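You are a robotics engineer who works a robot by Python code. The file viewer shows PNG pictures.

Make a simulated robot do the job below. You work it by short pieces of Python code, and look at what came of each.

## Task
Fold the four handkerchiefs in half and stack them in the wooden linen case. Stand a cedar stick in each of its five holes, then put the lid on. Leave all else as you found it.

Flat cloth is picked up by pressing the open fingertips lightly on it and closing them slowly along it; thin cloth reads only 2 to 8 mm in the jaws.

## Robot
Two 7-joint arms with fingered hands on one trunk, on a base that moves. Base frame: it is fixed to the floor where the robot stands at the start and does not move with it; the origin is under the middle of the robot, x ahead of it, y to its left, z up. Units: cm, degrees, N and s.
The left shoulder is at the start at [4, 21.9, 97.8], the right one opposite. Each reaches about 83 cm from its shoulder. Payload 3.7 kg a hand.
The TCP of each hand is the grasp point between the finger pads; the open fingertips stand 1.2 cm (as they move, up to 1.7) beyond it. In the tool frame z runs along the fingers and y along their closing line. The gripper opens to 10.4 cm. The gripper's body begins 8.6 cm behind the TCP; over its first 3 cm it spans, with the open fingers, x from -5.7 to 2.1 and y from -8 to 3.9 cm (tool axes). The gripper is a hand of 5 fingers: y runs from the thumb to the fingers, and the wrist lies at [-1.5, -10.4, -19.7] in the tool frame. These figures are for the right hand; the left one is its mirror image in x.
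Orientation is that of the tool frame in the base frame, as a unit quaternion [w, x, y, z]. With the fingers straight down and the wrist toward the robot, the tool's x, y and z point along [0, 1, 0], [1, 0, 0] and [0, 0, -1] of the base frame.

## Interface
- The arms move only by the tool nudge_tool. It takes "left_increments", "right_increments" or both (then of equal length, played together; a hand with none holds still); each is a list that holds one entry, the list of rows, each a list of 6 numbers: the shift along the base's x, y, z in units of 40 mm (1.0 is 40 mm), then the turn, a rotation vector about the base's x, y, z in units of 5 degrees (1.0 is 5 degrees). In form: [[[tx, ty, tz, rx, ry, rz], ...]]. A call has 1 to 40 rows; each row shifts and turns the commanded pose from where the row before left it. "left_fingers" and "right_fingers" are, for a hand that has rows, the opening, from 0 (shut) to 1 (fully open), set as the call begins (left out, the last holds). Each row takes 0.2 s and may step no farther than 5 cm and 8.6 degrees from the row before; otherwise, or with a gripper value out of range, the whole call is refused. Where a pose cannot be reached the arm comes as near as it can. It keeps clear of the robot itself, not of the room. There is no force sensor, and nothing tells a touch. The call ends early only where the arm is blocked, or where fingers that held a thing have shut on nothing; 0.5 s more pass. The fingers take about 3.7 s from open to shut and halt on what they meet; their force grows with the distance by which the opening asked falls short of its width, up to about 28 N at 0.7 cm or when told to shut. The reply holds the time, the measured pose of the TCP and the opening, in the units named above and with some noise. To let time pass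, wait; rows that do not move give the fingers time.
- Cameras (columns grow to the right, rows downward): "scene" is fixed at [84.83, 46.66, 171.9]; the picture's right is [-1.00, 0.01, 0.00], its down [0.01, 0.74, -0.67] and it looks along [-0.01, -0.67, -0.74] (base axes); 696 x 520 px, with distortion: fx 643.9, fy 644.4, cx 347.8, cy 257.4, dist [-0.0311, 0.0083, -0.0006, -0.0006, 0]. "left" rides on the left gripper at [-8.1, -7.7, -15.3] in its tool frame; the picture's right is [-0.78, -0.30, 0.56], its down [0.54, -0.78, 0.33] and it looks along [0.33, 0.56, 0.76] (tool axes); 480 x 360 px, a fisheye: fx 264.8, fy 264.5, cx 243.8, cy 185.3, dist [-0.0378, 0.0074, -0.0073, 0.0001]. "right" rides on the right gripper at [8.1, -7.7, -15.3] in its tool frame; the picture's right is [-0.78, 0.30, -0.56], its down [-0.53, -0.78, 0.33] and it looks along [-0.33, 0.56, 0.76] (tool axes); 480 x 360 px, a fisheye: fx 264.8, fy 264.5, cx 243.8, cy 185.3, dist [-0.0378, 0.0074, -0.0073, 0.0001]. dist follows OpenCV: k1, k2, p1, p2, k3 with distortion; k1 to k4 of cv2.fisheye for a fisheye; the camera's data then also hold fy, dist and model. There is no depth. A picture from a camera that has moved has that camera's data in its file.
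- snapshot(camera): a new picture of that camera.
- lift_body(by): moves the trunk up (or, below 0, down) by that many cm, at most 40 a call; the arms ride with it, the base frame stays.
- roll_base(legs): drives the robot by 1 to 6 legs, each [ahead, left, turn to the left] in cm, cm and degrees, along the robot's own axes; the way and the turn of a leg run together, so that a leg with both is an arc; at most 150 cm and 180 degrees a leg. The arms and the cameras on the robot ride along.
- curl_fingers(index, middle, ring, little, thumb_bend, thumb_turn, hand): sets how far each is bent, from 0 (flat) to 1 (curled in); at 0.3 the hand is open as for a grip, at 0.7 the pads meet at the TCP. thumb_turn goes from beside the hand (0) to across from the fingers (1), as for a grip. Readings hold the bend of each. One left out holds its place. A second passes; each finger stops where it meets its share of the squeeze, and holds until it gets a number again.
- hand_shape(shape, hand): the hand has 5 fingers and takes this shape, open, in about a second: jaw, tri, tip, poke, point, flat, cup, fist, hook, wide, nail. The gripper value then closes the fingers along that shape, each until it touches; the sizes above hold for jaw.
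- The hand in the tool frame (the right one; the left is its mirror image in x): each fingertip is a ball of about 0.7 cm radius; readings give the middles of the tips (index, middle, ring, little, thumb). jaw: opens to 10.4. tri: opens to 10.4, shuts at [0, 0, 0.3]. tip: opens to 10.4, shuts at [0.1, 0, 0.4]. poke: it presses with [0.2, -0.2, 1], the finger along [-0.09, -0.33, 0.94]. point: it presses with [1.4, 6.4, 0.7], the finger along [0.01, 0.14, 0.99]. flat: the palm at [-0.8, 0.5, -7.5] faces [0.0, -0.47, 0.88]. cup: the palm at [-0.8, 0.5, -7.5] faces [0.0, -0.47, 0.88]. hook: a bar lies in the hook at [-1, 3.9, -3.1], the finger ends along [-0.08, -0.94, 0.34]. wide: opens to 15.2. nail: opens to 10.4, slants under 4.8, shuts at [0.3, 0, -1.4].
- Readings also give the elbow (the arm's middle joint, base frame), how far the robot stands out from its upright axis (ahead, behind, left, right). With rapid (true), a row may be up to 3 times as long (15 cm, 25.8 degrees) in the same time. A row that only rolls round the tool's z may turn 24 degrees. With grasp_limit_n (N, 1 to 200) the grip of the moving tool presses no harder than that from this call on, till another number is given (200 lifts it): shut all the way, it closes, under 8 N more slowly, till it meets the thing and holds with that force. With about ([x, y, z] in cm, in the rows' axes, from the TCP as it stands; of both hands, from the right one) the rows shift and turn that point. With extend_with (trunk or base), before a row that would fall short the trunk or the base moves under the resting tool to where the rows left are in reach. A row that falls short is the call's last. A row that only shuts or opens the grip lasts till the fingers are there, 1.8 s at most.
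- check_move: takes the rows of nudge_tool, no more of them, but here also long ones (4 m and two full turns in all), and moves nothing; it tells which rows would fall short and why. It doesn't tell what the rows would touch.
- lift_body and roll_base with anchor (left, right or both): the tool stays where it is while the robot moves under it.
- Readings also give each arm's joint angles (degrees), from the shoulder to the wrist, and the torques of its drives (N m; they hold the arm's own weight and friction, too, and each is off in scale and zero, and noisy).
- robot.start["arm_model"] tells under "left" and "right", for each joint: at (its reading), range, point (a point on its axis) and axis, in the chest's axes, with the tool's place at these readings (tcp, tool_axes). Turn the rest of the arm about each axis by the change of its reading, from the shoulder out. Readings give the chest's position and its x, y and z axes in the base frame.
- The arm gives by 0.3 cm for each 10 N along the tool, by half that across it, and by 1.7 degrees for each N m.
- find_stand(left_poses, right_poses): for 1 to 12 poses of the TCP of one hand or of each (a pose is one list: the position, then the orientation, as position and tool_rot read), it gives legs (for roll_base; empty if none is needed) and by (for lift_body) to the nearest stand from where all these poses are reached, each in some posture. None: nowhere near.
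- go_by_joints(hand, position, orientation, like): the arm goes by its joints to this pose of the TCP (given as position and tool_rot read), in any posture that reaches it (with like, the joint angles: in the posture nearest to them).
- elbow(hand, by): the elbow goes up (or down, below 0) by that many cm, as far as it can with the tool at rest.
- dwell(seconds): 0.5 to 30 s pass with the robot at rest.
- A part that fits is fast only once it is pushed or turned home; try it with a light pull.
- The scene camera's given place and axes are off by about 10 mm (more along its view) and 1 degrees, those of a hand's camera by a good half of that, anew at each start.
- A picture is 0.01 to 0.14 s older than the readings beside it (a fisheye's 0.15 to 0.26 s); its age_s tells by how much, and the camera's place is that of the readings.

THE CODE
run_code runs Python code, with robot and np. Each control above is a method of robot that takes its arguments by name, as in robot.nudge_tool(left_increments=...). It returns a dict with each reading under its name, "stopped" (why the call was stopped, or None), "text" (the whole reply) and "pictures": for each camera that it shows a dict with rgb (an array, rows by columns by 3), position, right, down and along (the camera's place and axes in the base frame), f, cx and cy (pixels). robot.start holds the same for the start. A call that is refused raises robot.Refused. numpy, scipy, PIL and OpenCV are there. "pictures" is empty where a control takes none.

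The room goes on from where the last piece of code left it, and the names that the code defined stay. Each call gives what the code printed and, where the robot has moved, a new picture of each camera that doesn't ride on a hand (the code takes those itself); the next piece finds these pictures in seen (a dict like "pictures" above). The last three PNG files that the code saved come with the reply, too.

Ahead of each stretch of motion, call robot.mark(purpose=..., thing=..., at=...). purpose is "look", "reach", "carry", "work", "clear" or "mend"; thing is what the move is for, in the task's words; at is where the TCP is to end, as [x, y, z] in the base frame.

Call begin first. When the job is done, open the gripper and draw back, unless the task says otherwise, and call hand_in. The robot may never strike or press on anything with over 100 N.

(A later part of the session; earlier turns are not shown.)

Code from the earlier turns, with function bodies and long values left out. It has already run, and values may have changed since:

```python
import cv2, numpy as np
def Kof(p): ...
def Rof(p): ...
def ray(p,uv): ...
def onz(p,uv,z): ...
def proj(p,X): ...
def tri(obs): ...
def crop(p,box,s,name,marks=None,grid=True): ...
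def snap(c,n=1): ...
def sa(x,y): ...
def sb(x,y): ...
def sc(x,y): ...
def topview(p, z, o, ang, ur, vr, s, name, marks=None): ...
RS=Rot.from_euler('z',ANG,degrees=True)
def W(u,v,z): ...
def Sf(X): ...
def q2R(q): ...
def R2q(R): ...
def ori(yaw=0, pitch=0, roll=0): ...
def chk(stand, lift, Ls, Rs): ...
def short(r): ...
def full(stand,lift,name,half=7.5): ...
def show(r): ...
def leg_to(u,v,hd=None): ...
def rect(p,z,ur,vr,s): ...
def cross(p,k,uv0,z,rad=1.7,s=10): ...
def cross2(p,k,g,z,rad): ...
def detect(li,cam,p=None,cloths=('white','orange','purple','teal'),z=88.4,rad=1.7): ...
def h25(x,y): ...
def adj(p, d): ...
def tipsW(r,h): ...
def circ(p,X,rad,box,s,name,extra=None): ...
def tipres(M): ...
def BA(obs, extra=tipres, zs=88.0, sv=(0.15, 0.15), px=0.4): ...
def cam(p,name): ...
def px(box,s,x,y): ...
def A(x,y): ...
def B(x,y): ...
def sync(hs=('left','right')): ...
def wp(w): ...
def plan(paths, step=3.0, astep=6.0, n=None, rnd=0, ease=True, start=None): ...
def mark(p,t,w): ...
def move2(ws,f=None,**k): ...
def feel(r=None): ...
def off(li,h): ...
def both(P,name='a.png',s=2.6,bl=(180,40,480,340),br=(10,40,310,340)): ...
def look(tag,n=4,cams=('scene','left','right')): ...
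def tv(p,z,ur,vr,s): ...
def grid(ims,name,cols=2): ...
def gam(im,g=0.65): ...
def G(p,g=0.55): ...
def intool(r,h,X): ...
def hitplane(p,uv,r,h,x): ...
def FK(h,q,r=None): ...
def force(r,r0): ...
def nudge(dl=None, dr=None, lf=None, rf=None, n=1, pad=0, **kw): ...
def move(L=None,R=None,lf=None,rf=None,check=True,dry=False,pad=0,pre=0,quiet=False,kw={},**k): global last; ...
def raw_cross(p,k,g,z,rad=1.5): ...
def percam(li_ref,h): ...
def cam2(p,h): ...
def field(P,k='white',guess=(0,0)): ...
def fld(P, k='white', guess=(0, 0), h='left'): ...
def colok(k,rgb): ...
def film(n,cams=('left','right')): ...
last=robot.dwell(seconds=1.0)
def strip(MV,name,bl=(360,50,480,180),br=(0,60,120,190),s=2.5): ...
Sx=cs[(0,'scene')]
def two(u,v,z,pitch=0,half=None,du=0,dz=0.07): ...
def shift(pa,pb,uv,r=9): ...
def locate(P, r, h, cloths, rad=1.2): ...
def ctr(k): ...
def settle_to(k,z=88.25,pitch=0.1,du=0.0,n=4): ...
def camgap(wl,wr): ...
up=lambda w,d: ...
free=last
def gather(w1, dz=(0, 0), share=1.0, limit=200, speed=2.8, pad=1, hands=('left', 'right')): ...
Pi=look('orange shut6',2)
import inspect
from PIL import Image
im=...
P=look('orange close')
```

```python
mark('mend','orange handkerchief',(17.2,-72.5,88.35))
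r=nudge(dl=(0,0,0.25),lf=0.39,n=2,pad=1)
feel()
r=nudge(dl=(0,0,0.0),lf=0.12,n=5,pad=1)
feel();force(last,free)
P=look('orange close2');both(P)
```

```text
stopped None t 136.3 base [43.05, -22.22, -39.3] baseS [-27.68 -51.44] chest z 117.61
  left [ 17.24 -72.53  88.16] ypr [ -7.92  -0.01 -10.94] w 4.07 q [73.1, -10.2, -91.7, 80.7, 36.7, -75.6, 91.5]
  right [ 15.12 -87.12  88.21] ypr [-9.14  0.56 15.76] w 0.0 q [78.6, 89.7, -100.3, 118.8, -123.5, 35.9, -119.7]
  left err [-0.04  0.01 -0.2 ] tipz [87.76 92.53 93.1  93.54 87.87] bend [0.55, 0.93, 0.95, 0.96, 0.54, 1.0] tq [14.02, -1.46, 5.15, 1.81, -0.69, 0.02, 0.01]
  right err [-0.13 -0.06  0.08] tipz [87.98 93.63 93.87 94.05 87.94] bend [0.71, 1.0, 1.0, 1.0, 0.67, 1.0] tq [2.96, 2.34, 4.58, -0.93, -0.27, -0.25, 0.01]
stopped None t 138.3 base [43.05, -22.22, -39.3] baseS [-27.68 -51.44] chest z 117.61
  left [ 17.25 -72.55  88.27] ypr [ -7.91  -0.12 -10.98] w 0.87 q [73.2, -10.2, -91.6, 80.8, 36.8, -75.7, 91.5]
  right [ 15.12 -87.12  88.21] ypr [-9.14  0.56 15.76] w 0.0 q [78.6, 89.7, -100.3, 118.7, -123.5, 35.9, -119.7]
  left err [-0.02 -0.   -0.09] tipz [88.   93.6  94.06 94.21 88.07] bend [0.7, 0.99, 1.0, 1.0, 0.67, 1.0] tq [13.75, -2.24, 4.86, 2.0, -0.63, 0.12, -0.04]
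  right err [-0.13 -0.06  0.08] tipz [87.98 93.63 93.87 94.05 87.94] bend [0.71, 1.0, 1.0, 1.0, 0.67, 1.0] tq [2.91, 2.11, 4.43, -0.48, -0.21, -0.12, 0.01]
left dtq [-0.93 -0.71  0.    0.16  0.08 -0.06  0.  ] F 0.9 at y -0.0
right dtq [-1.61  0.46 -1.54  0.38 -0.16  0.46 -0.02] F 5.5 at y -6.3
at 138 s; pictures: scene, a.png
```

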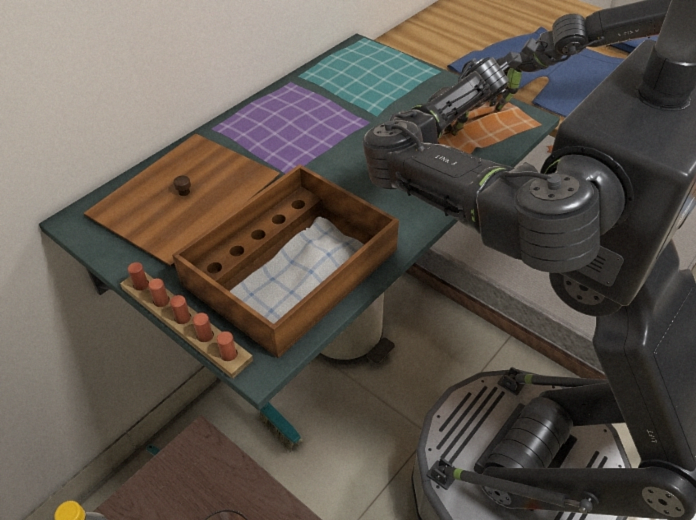

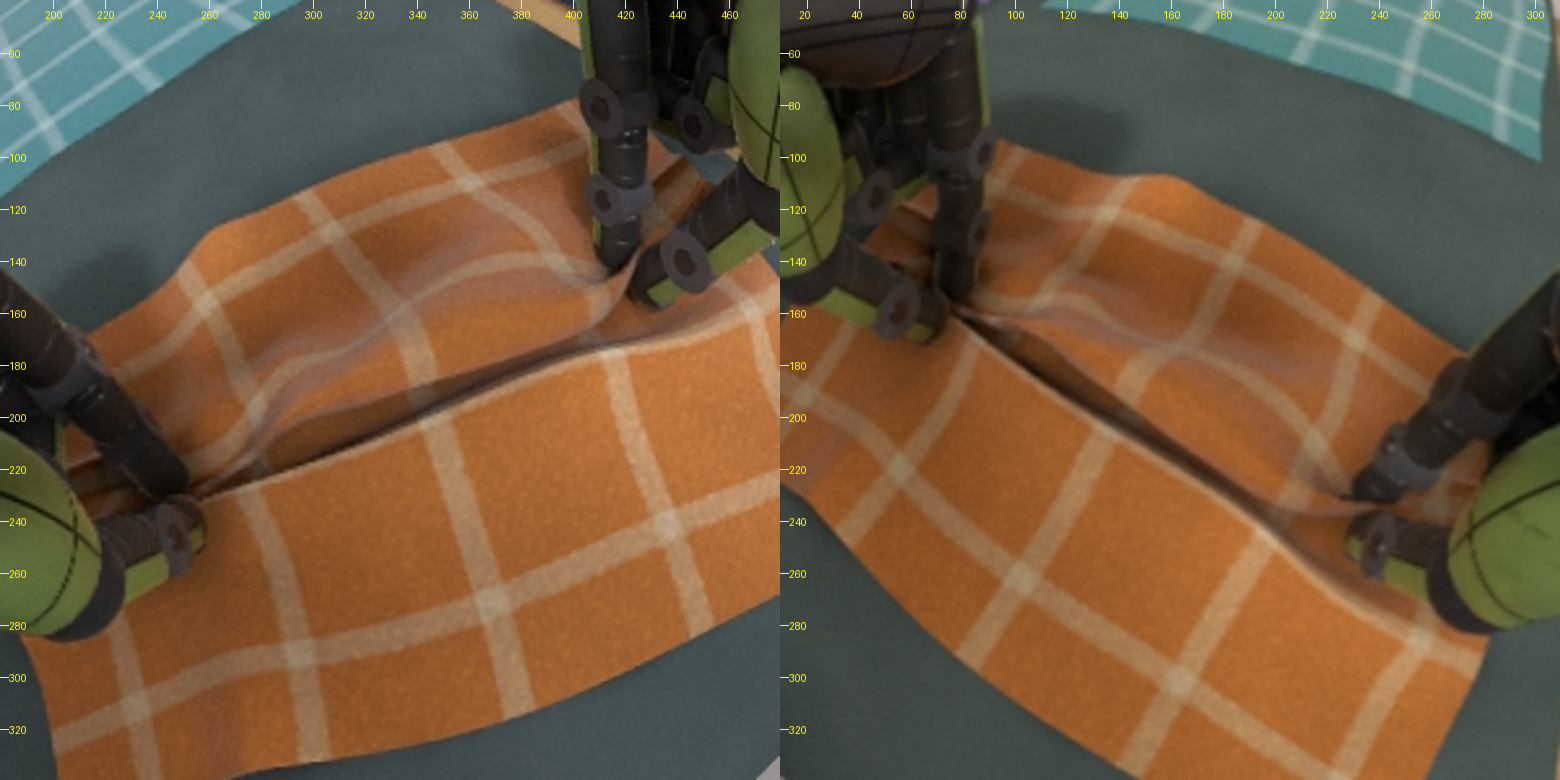

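```python
print(last['clock'], last['left_grip_width'])
mark('work','orange handkerchief',(17.2,-72.5,91.3))
r=nudge(dl=(0,0,-0.05),lf=0.0,n=2,pad=3,grasp_limit_n=7.5)
feel()
print(last['left_fingertips'],last['right_fingertips'])
P=look('orange shut');both(P)
```

```text
138.3 0.87
stopped None t 139.5 base [43.05, -22.22, -39.3] baseS [-27.68 -51.44] chest z 117.61
  left [ 17.22 -72.51  88.22] ypr [ -7.8   -0.15 -10.87] w 0.42 q [73.1, -10.2, -91.7, 80.8, 36.7, -75.7, 91.5]
  right [ 15.12 -87.12  88.21] ypr [-9.14  0.56 15.76] w 0.0 q [78.6, 89.7, -100.3, 118.7, -123.5, 35.9, -119.7]
  left err [-0.06  0.04 -0.09] tipz [87.83 93.81 94.09 94.51 88.04] bend [0.7, 1.0, 1.0, 1.0, 0.69, 1.0] tq [13.16, -2.46, 4.65, 1.98, -0.51, 0.22, -0.03]
  right err [-0.13 -0.06  0.08] tipz [87.98 93.63 93.87 94.05 87.94] bend [0.71, 1.0, 1.0, 1.0, 0.67, 1.0] tq [2.91, 1.91, 4.65, -0.55, -0.17, -0.22, 0.04]
[[-0.21, 0.82, 0.44], [0.73, -0.23, -5.83], [2.54, -0.44, -6.47], [3.66, -0.6, -7.11], [-0.11, -0.68, 0.2]] [[0.44, 0.1, 0.36], [-0.9, -0.11, -5.89], [-2.46, -0.37, -6.57], [-3.66, -0.53, -7.1], [0.09, -1.14, 0.32]]
at 140 s; pictures: scene, a.png
```

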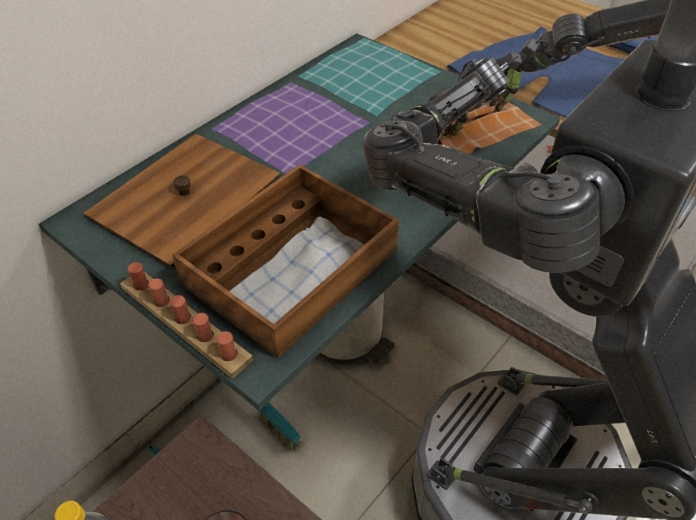

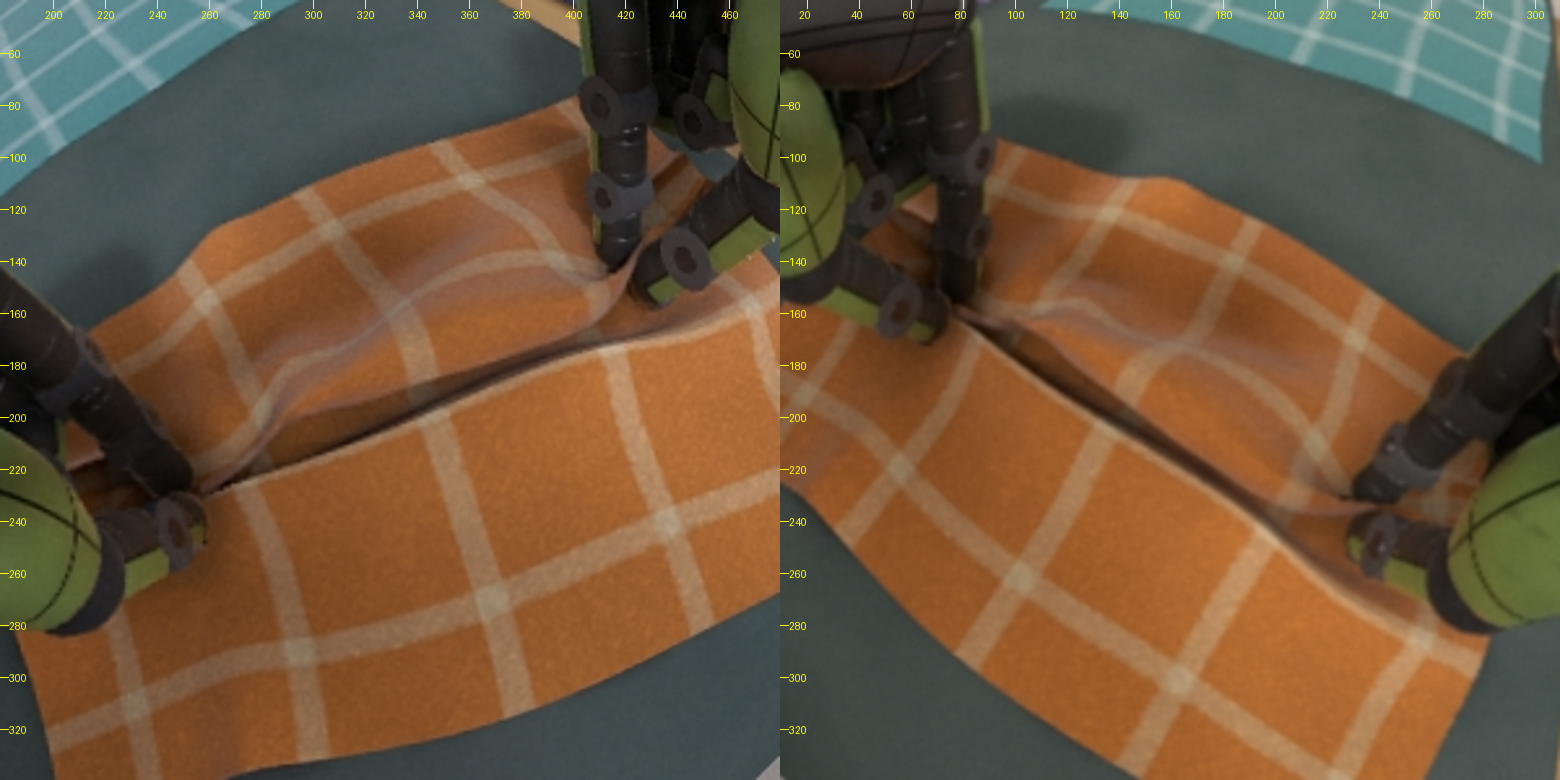

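```python
mark('work','orange handkerchief',(17,-72.5,91.7))
r=nudge(dl=(-0.2,0,3.5),dr=(0.2,0,3.5),n=4)
feel()
P=look('orange lift1');both(P)
```

```text
stopped None t 140.8 base [43.05, -22.22, -39.3] baseS [-27.68 -51.44] chest z 117.62
  left [ 17.   -72.56  91.65] ypr [ -7.81  -0.   -10.93] w 0.42 q [76.8, -10.1, -89.3, 83.2, 40.0, -78.9, 91.3]
  right [ 15.39 -87.07  91.55] ypr [-9.17  0.35 15.68] w 0.0 q [81.2, 91.3, -96.2, 120.7, -117.3, 41.1, -123.9]
  left err [-0.07 -0.02 -0.16] tipz [91.38 97.31 97.52 97.94 91.47] bend [0.7, 1.0, 1.0, 1.0, 0.69, 1.0] tq [14.33, -1.73, 5.63, 1.31, -0.64, 0.17, -0.06]
  right err [-0.07 -0.01 -0.08] tipz [91.37 96.58 96.84 97.15 91.2 ] bend [0.7, 0.98, 1.0, 1.0, 0.67, 1.0] tq [3.89, 2.37, 5.73, -0.21, -0.22, -0.41, 0.21]
at 141 s; pictures: scene, a.png
```

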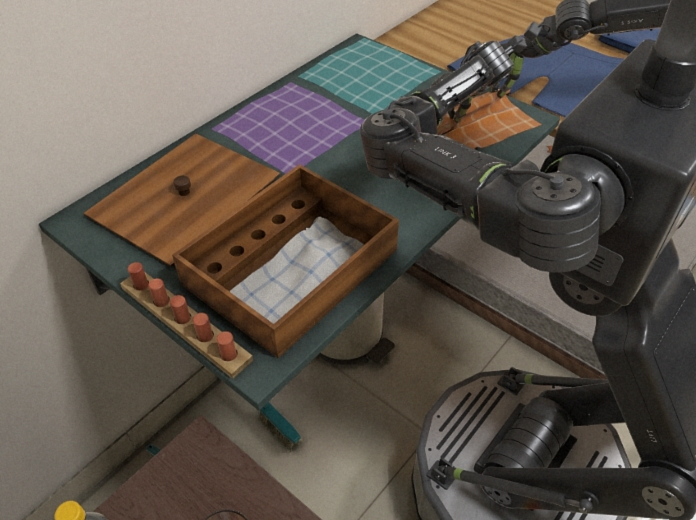

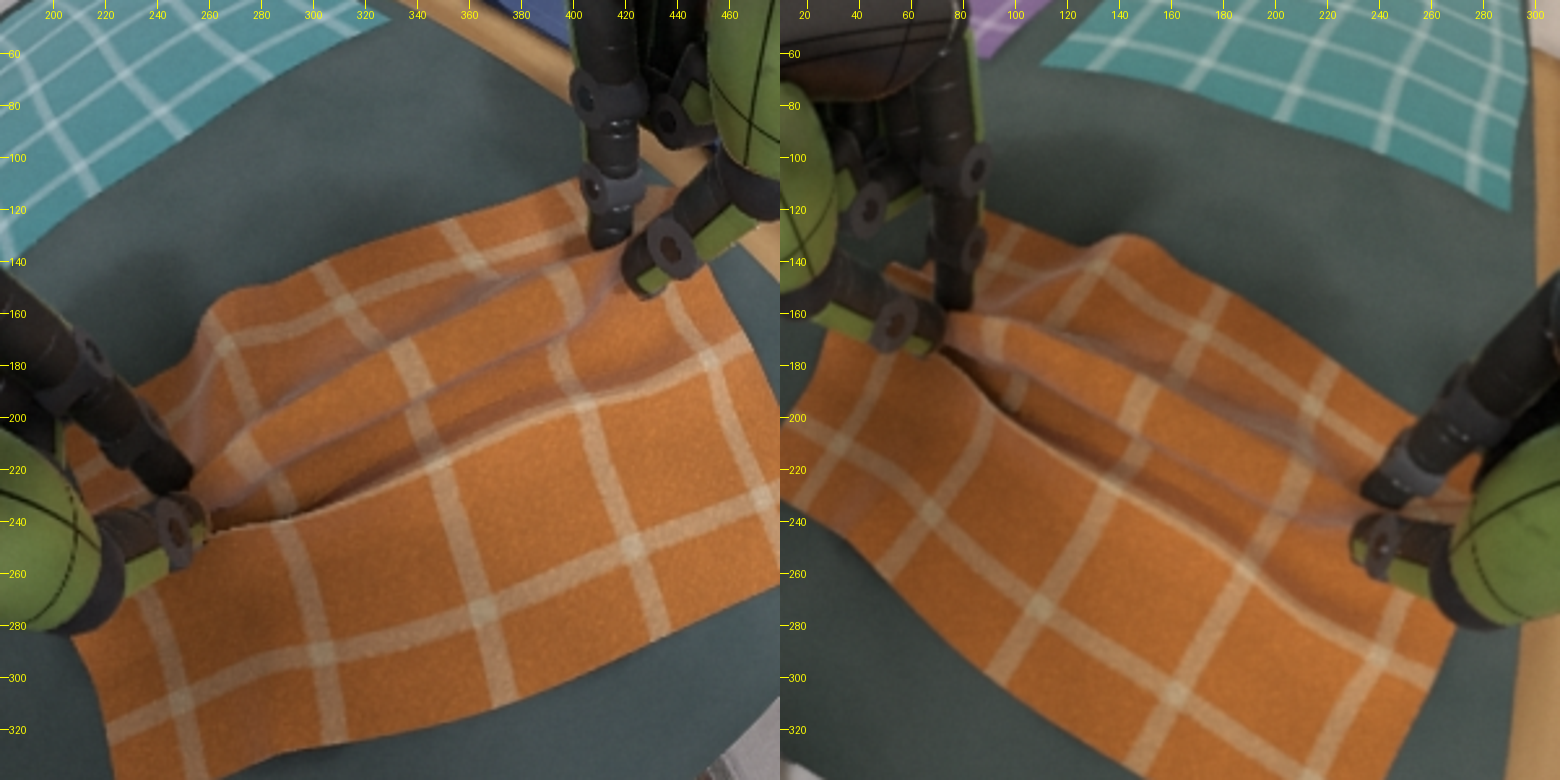

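```python
w1=two(14.5,-79.0,98,3,7.4,0.3); w2=two(12.5,-76,107,6,7.45)
print(camgap(*w1),camgap(*w2))
mark('work','orange handkerchief',(12.5,-68.5,107))
move(L=[(15.2,-71.9,98,-7,2,-10),w2[0]],R=[(14.6,-86.6,98,-2,2,13),w2[1]],step=1.7,rnd=3)
P=look('orange up');both(P,bl=(120,20,480,360),br=(0,20,360,360),s=2.4)
```

```text
[ 0.6   4.62 -0.07] [ 0.    4.52 -0.07]
stopped None t 143.5 base [43.05, -22.22, -39.3] baseS [-27.68 -51.44] chest z 117.59
  left [ 12.47 -68.57 106.9 ] ypr [-6.05  5.81 -8.94] w 0.38 q [105.2, -5.0, -86.3, 93.2, 73.5, -85.0, 96.3]
  right [ 12.39 -83.49 106.97] ypr [6.18 6.12 9.08] w 0.0 q [97.4, 86.1, -77.2, 122.1, -88.7, 76.3, -144.4]
at 146 s; pictures: scene, a.png
```

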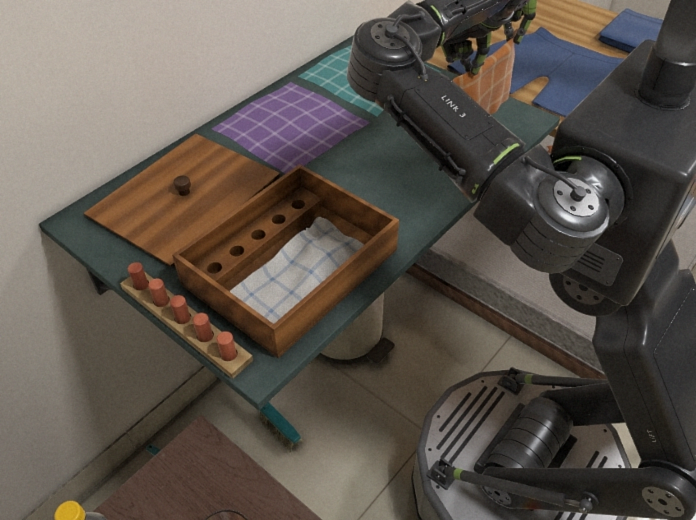

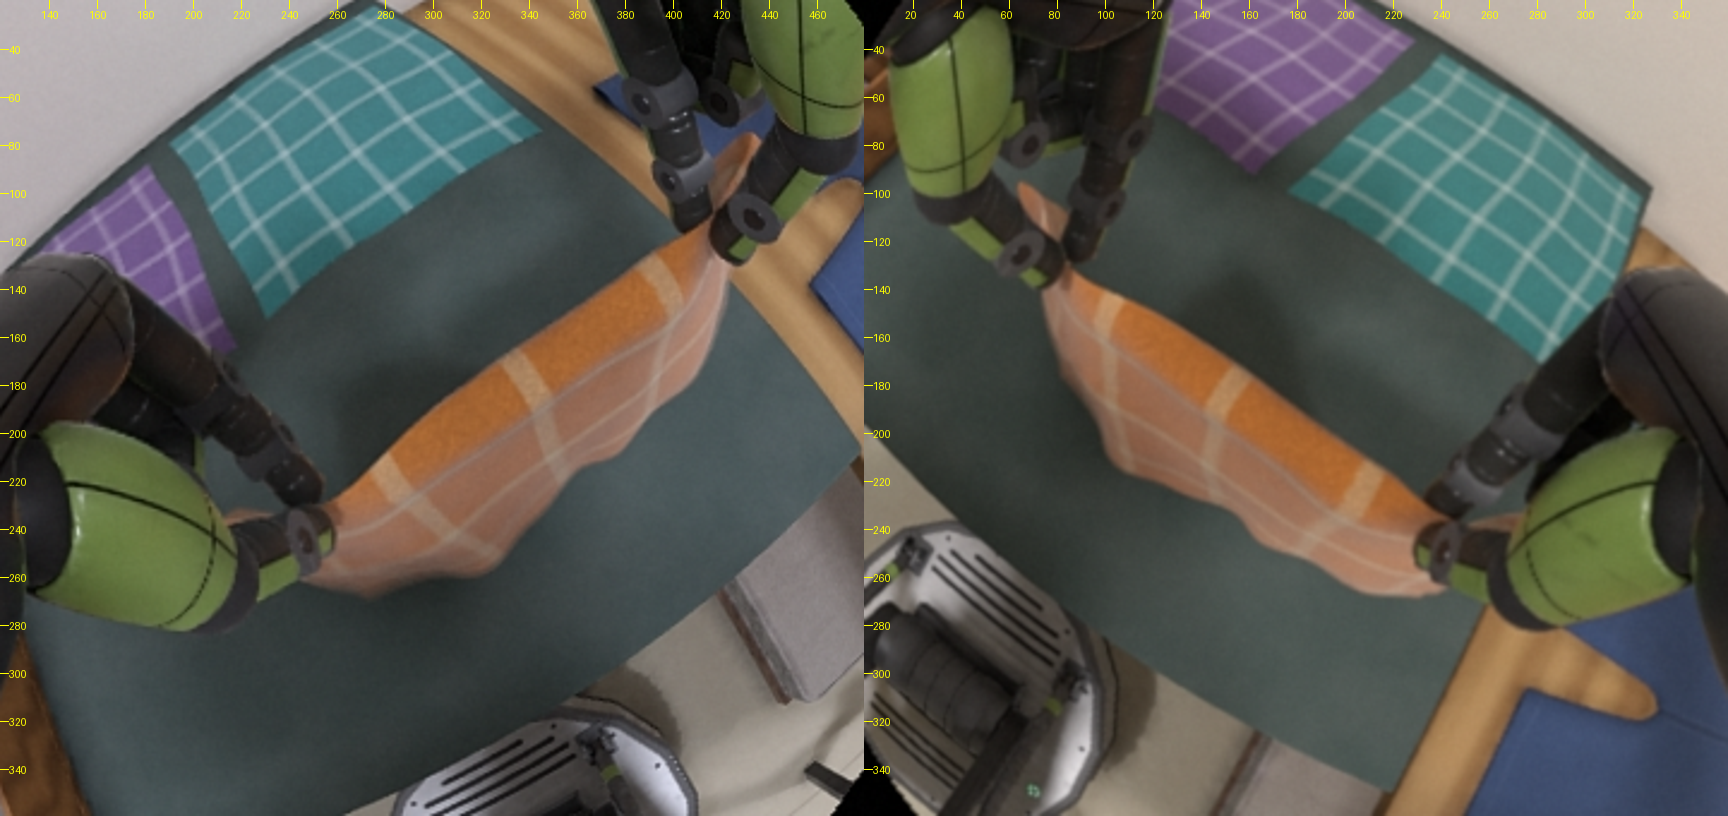

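```python
HO=7.45
mark('carry','orange handkerchief',(8.3,-14.5,105.5))
move2([(11,-30,108,10,HO),(8.3,-22,106.5,12,HO)],step=2.8,rnd=3)
P=look('orange over');both(P,bl=(120,20,480,360),br=(0,20,360,360),s=2.4)
crop(P['scene'],(200,100,480,340),5,'s.png')
```

```text
stopped None t 151.8 base [43.05, -22.22, -39.3] baseS [-27.68 -51.44] chest z 117.58
  left [  8.22 -14.62 106.32] ypr [-5.99 11.8  -9.05] w 0.42 q [95.9, 90.6, -75.5, 119.8, 96.9, -81.4, 27.5]
  right [  8.29 -29.54 106.47] ypr [ 6.23 11.89  9.05] w 0.0 q [107.9, -11.8, -87.3, 87.5, -98.5, 84.3, -80.5]
at 153 s; pictures: scene, a.png, s.png
```

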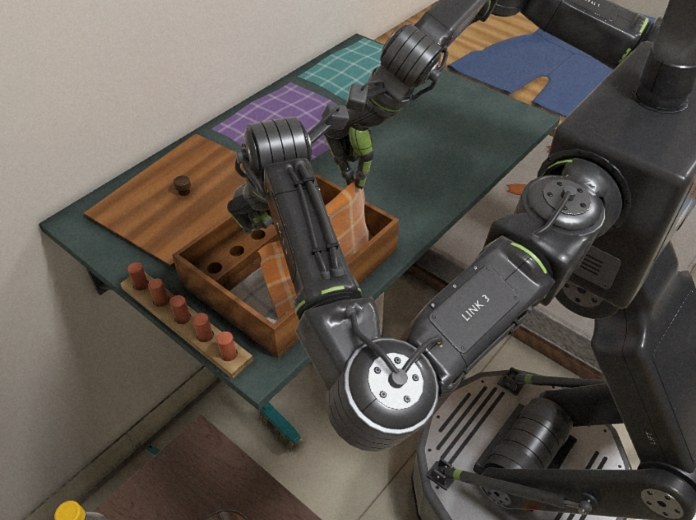

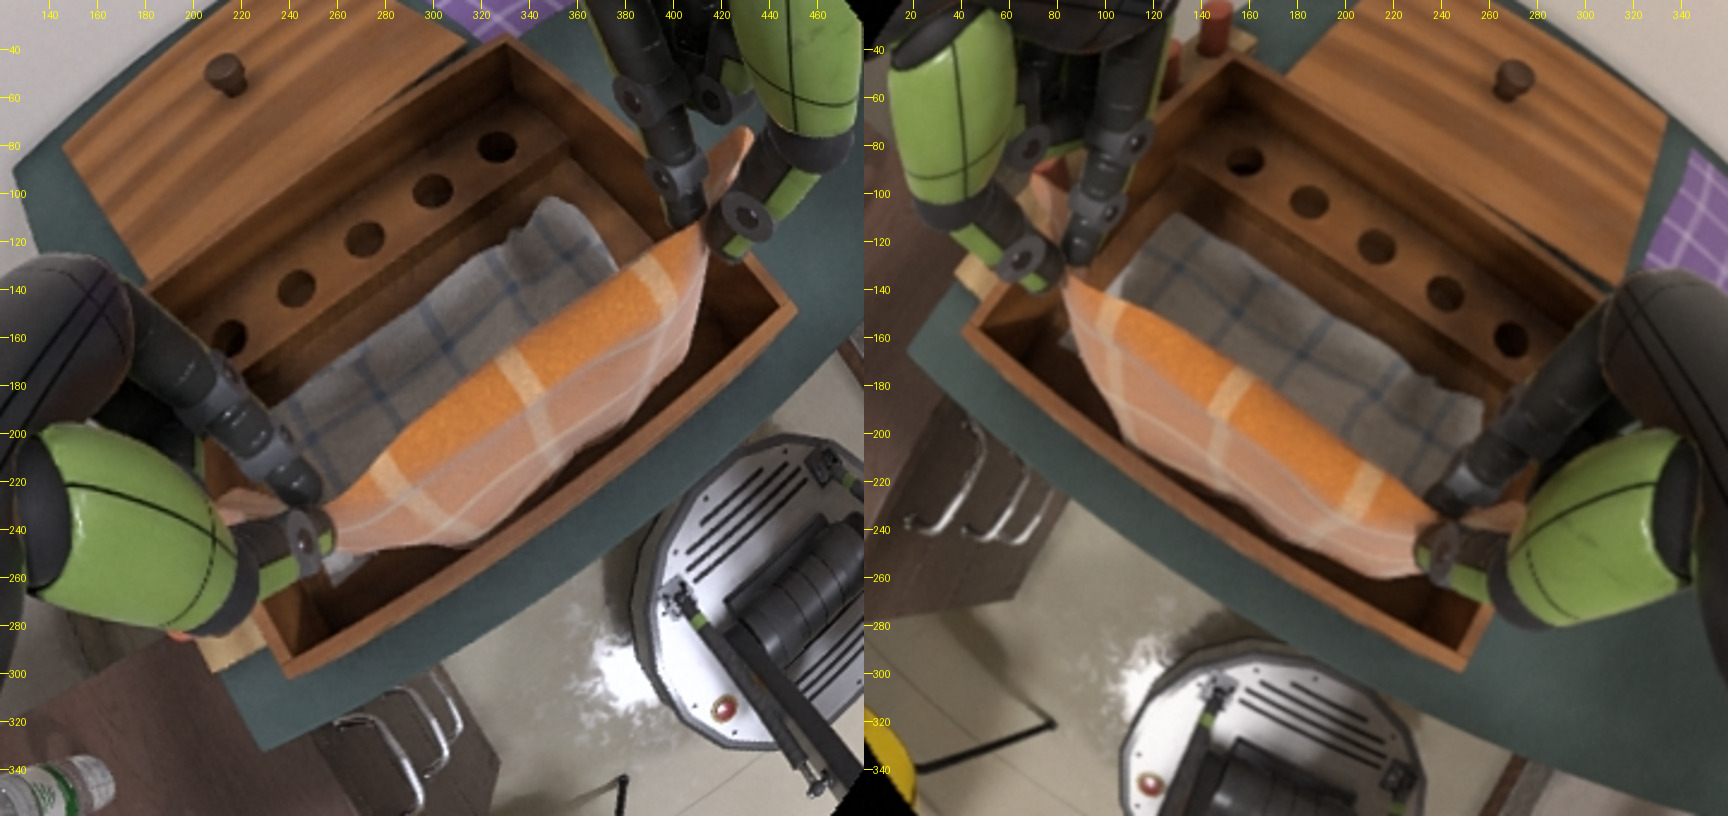

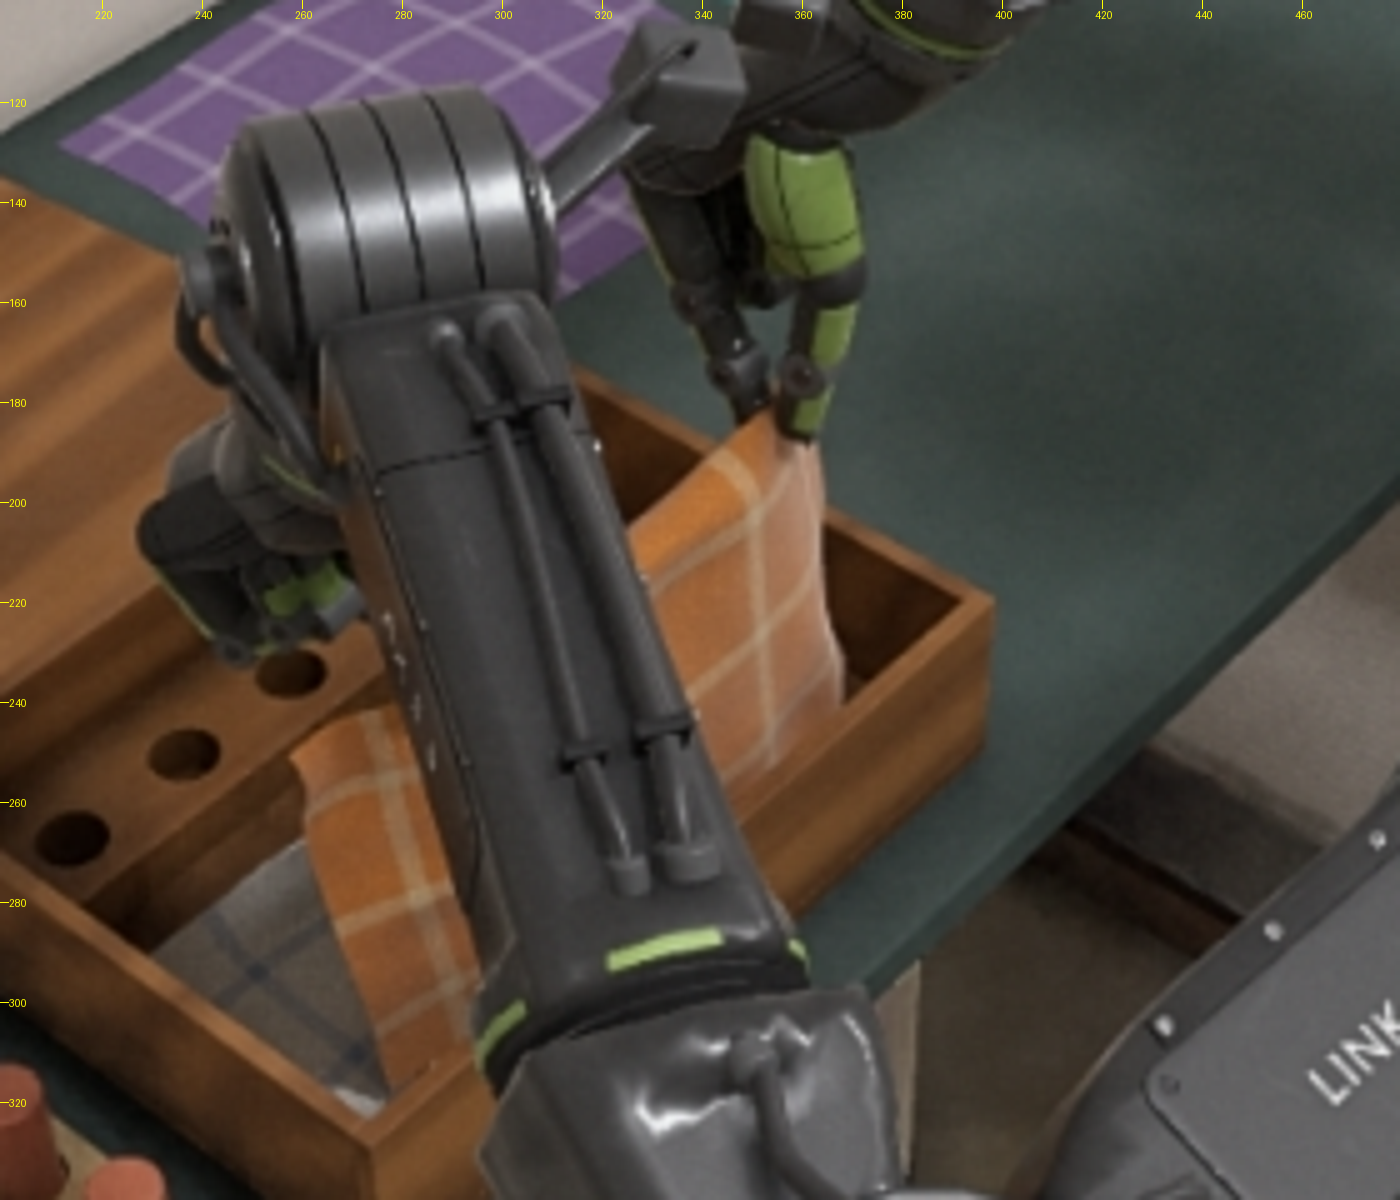

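```python
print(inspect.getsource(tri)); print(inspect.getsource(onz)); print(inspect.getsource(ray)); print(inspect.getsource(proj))
crop(G(P['left'],0.8),(200,90,450,280),5,'l.png'); crop(G(P['right'],0.8),(50,90,300,280),5,'r.png')
print(type(Sx), [k for k in Sx] if isinstance(Sx,dict) else Sx)
```

```text
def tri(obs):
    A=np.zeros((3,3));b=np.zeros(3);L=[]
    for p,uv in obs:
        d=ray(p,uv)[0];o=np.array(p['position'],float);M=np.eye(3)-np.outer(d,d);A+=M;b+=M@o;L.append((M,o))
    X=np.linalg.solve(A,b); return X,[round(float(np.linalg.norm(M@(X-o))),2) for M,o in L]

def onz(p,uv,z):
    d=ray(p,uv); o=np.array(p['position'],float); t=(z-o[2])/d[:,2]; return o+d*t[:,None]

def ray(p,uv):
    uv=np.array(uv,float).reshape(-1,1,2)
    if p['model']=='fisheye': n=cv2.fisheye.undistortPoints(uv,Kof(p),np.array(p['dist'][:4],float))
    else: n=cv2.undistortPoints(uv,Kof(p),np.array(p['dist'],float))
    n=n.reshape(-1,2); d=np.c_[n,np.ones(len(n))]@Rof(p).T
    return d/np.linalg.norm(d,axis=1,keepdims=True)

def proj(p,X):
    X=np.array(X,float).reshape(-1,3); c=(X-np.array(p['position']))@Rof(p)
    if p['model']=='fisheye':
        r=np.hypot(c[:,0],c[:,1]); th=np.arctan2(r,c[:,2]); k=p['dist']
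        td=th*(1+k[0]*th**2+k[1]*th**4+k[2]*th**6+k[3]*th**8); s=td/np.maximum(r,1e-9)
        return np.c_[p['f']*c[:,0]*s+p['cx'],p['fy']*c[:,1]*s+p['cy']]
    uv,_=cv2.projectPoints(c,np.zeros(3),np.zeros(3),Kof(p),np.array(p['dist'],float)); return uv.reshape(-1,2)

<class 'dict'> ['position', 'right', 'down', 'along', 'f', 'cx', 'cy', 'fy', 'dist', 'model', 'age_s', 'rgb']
at 153 s; pictures: l.png, r.png
```

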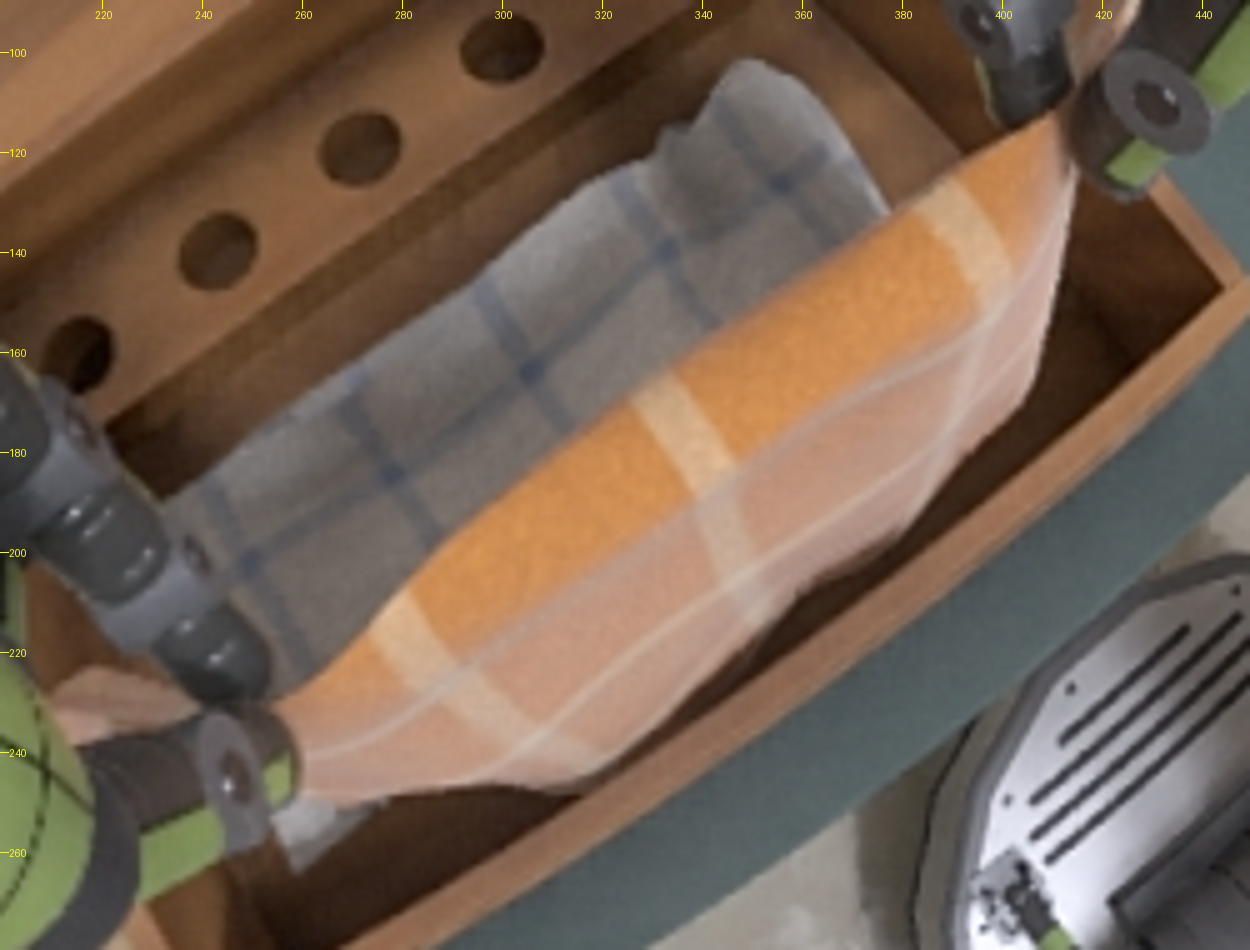

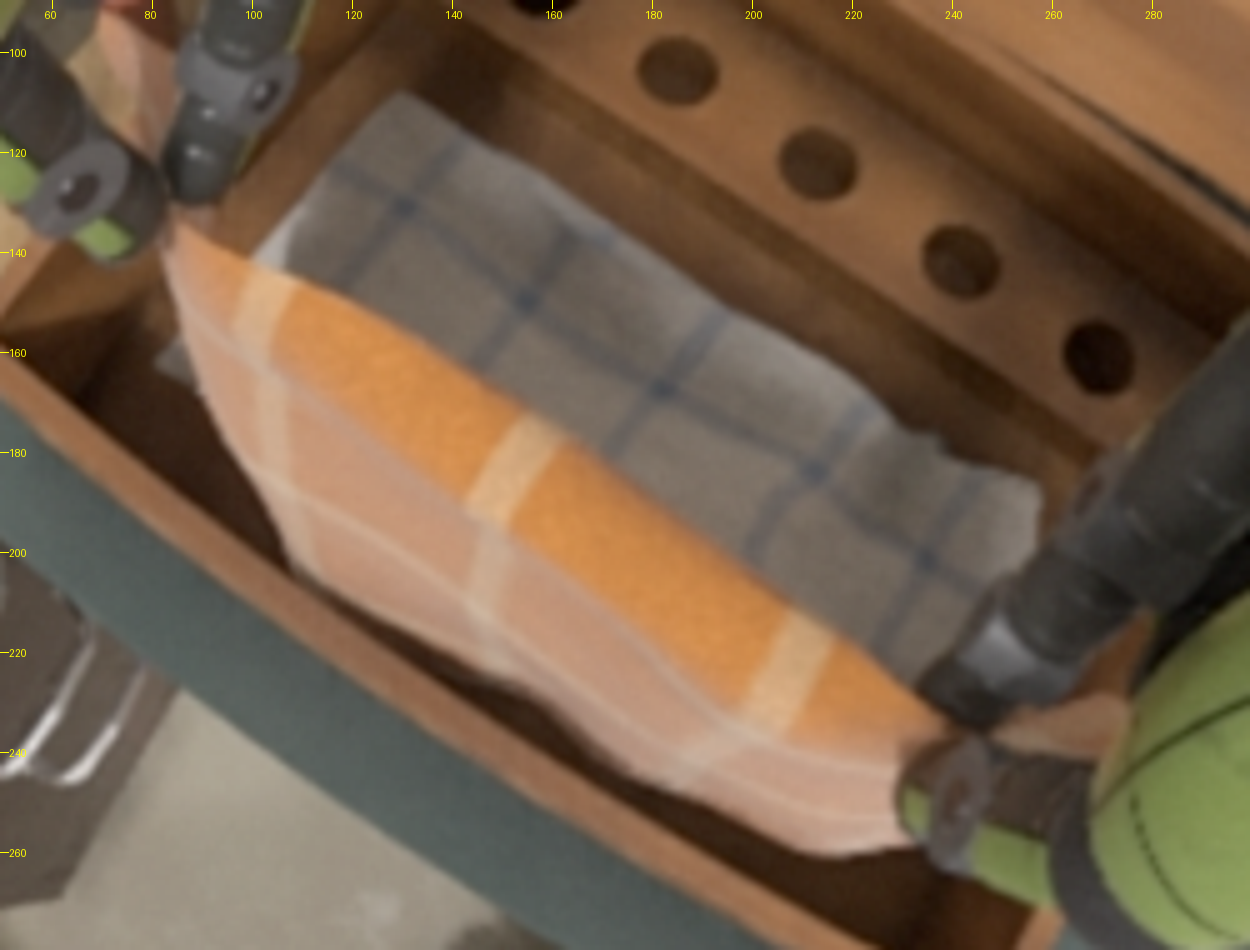

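```python
cl,cr=cam(P['left'],'left'),cam(P['right'],'right')
f=lambda x,y,x0:(x0+x/5-.5,90+y/5-.5)
for nm,a,b in (('top L',(390,610),(270,275)),('top M',(655,385),(540,425)),('top R',(935,195),(810,625)),
               ('l1 L',(450,680),(262,360)),('l1 M',(715,495),(490,535)),('l1 R',(975,325),(755,735)),
               ('l2 L',(525,740),(280,490)),('l2 M',(738,580),(482,612)),('l2 R',(950,425),(700,760)),
               ('hem L',(590,775),(300,575)),('hem M',(765,625),(495,675))):
    X,e=tri([(cl,f(*a,200)),(cr,f(*b,50))]);print(nm,Sf(X),e)
# scene stripes on plane u=7
def onu(p,uv,u):
    d=RS.inv().apply(ray(p,uv)[0]);o=Sf(p['position']);return o+d*(u-o[0])/d[0]
for px in ((752,525),(764,640),(768,745),(380,785),(420,900),(440,1005),(290,760),(385,1080)):
    print(px,[onu(Sx,(200+px[0]/5-.5,100+px[1]/5-.5),u) for u in(7,8)])
```

```text
top L [  8.11 -17.29 105.76] [0.19, 0.19]
top M [  8.69 -21.99 105.47] [0.16, 0.16]
top R [  8.31 -26.81 106.07] [0.16, 0.16]
l1 L [  7.43 -17.15 103.15] [0.13, 0.13]
l1 M [  7.36 -22.06 103.26] [0.2, 0.2]
l1 R [  7.19 -27.46 102.34] [0.2, 0.2]
l2 L [  6.68 -17.08  97.07] [0.26, 0.26]
l2 M [  6.89 -22.17  97.87] [0.16, 0.16]
l2 R [  6.79 -27.38  98.04] [0.15, 0.15]
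hem L [  5.77 -17.47  92.43] [0.23, 0.23]
hem M [  6.5  -22.75  91.79] [0.13, 0.13]
(752, 525) [array([  7.  , -26.99, 104.04]), array([  8.  , -28.15, 102.63])]
(764, 640) [array([  7.  , -27.55,  98.61]), array([  8.  , -28.72,  97.1 ])]
(768, 745) [array([  7.  , -27.75,  93.53]), array([  8.  , -28.92,  91.91])]
(380, 785) [array([  7. , -10.9, 105.4]), array([  8.  , -11.73, 104.03])]
(420, 900) [array([  7.  , -11.85,  99.62]), array([  8.  , -12.69,  98.12])]
(440, 1005) [array([  7.  , -12.13,  94.41]), array([  8.  , -12.98,  92.8 ])]
(290, 760) [array([  7.  ,  -7.92, 108.84]), array([  8.  ,  -8.68, 107.54])]
(385, 1080) [array([ 7.  , -9.58, 93.15]), array([  8.  , -10.38,  91.52])]
at 153 s; pictures: none, as the robot has not moved
```

```python
for nm,a,b in (('w1',(250,560),(405,207)),('w2',(392,470),(527,300)),('w3',(530,372),(663,388)),('w4',(665,250),(815,468)),('w5',(782,183),(926,558)),
               ('h2',(218,250),(678,72)),('h3',(360,149),(818,163)),('h4',(502,48),(961,262))):
    X,e=tri([(cl,f(*a,200)),(cr,f(*b,50))]);print(nm,Sf(X),e)
move2([(15,-22,107.5,8,HO),(21.8,-22,106.5,4,HO),(21.5,-22,104.2,4,HO),(18,-22,100.5,4,HO),(20.5,-22,99,4,HO),(20,-22,97.5,4,HO),(14,-22,94,8,HO),(12,-22,91.5,10,HO)],step=2,dry=True)
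```

```text
w1 [ 16.4  -12.4   88.24] [0.23, 0.23]
w2 [ 16.27 -17.15  88.06] [0.22, 0.22]
w3 [ 16.51 -21.92  87.62] [0.17, 0.17]
w4 [ 16.38 -26.81  89.6 ] [0.17, 0.17]
w5 [ 16.22 -30.9   88.99] [0.16, 0.16]
h2 [ 24.29 -16.65  89.94] [0.23, 0.23]
h3 [ 24.59 -21.79  89.53] [0.18, 0.18]
h4 [ 24.6  -27.11  89.56] [0.2, 0.2]
CHECK 19 every row is in reach
at 153 s; pictures: scene
```

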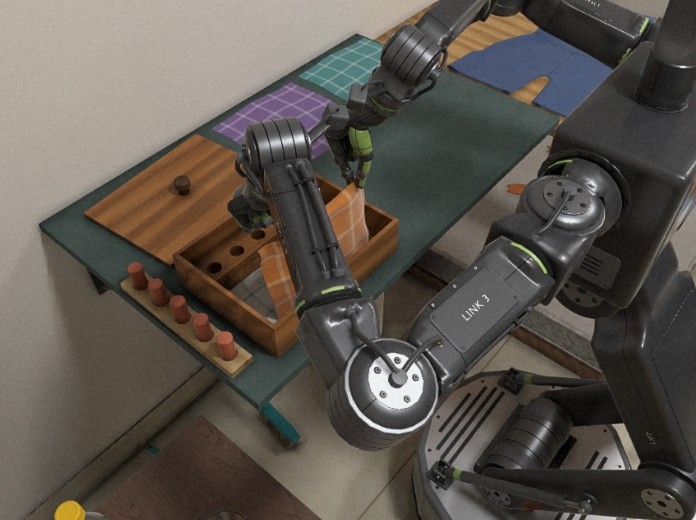

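```python
mark('carry','orange handkerchief',(21.8,-14.5,105.2))
move2([(18,-22,107,6,HO),(21.8,-22,106.6,4,HO),(21.8,-22,105.2,4,HO)],step=2.0,rnd=1.5)
P=look('orange far');both(P,bl=(120,20,480,360),br=(0,20,360,360),s=2.4)
crop(G(P['scene'],0.8),(160,100,440,340),5,'s.png')
```

```text
stopped None t 154.9 base [43.05, -22.22, -39.3] baseS [-27.68 -51.44] chest z 117.67
  left [ 21.75 -14.6  105.04] ypr [-5.94  3.89 -9.08] w 0.42 q [94.4, 74.2, -81.4, 99.8, 89.5, -68.4, 22.7]
  right [ 21.78 -29.56 105.13] ypr [6.21 3.95 8.97] w 0.0 q [104.1, -12.2, -93.3, 68.3, -106.0, 74.0, -97.3]
at 155 s; pictures: scene, a.png, s.png
```

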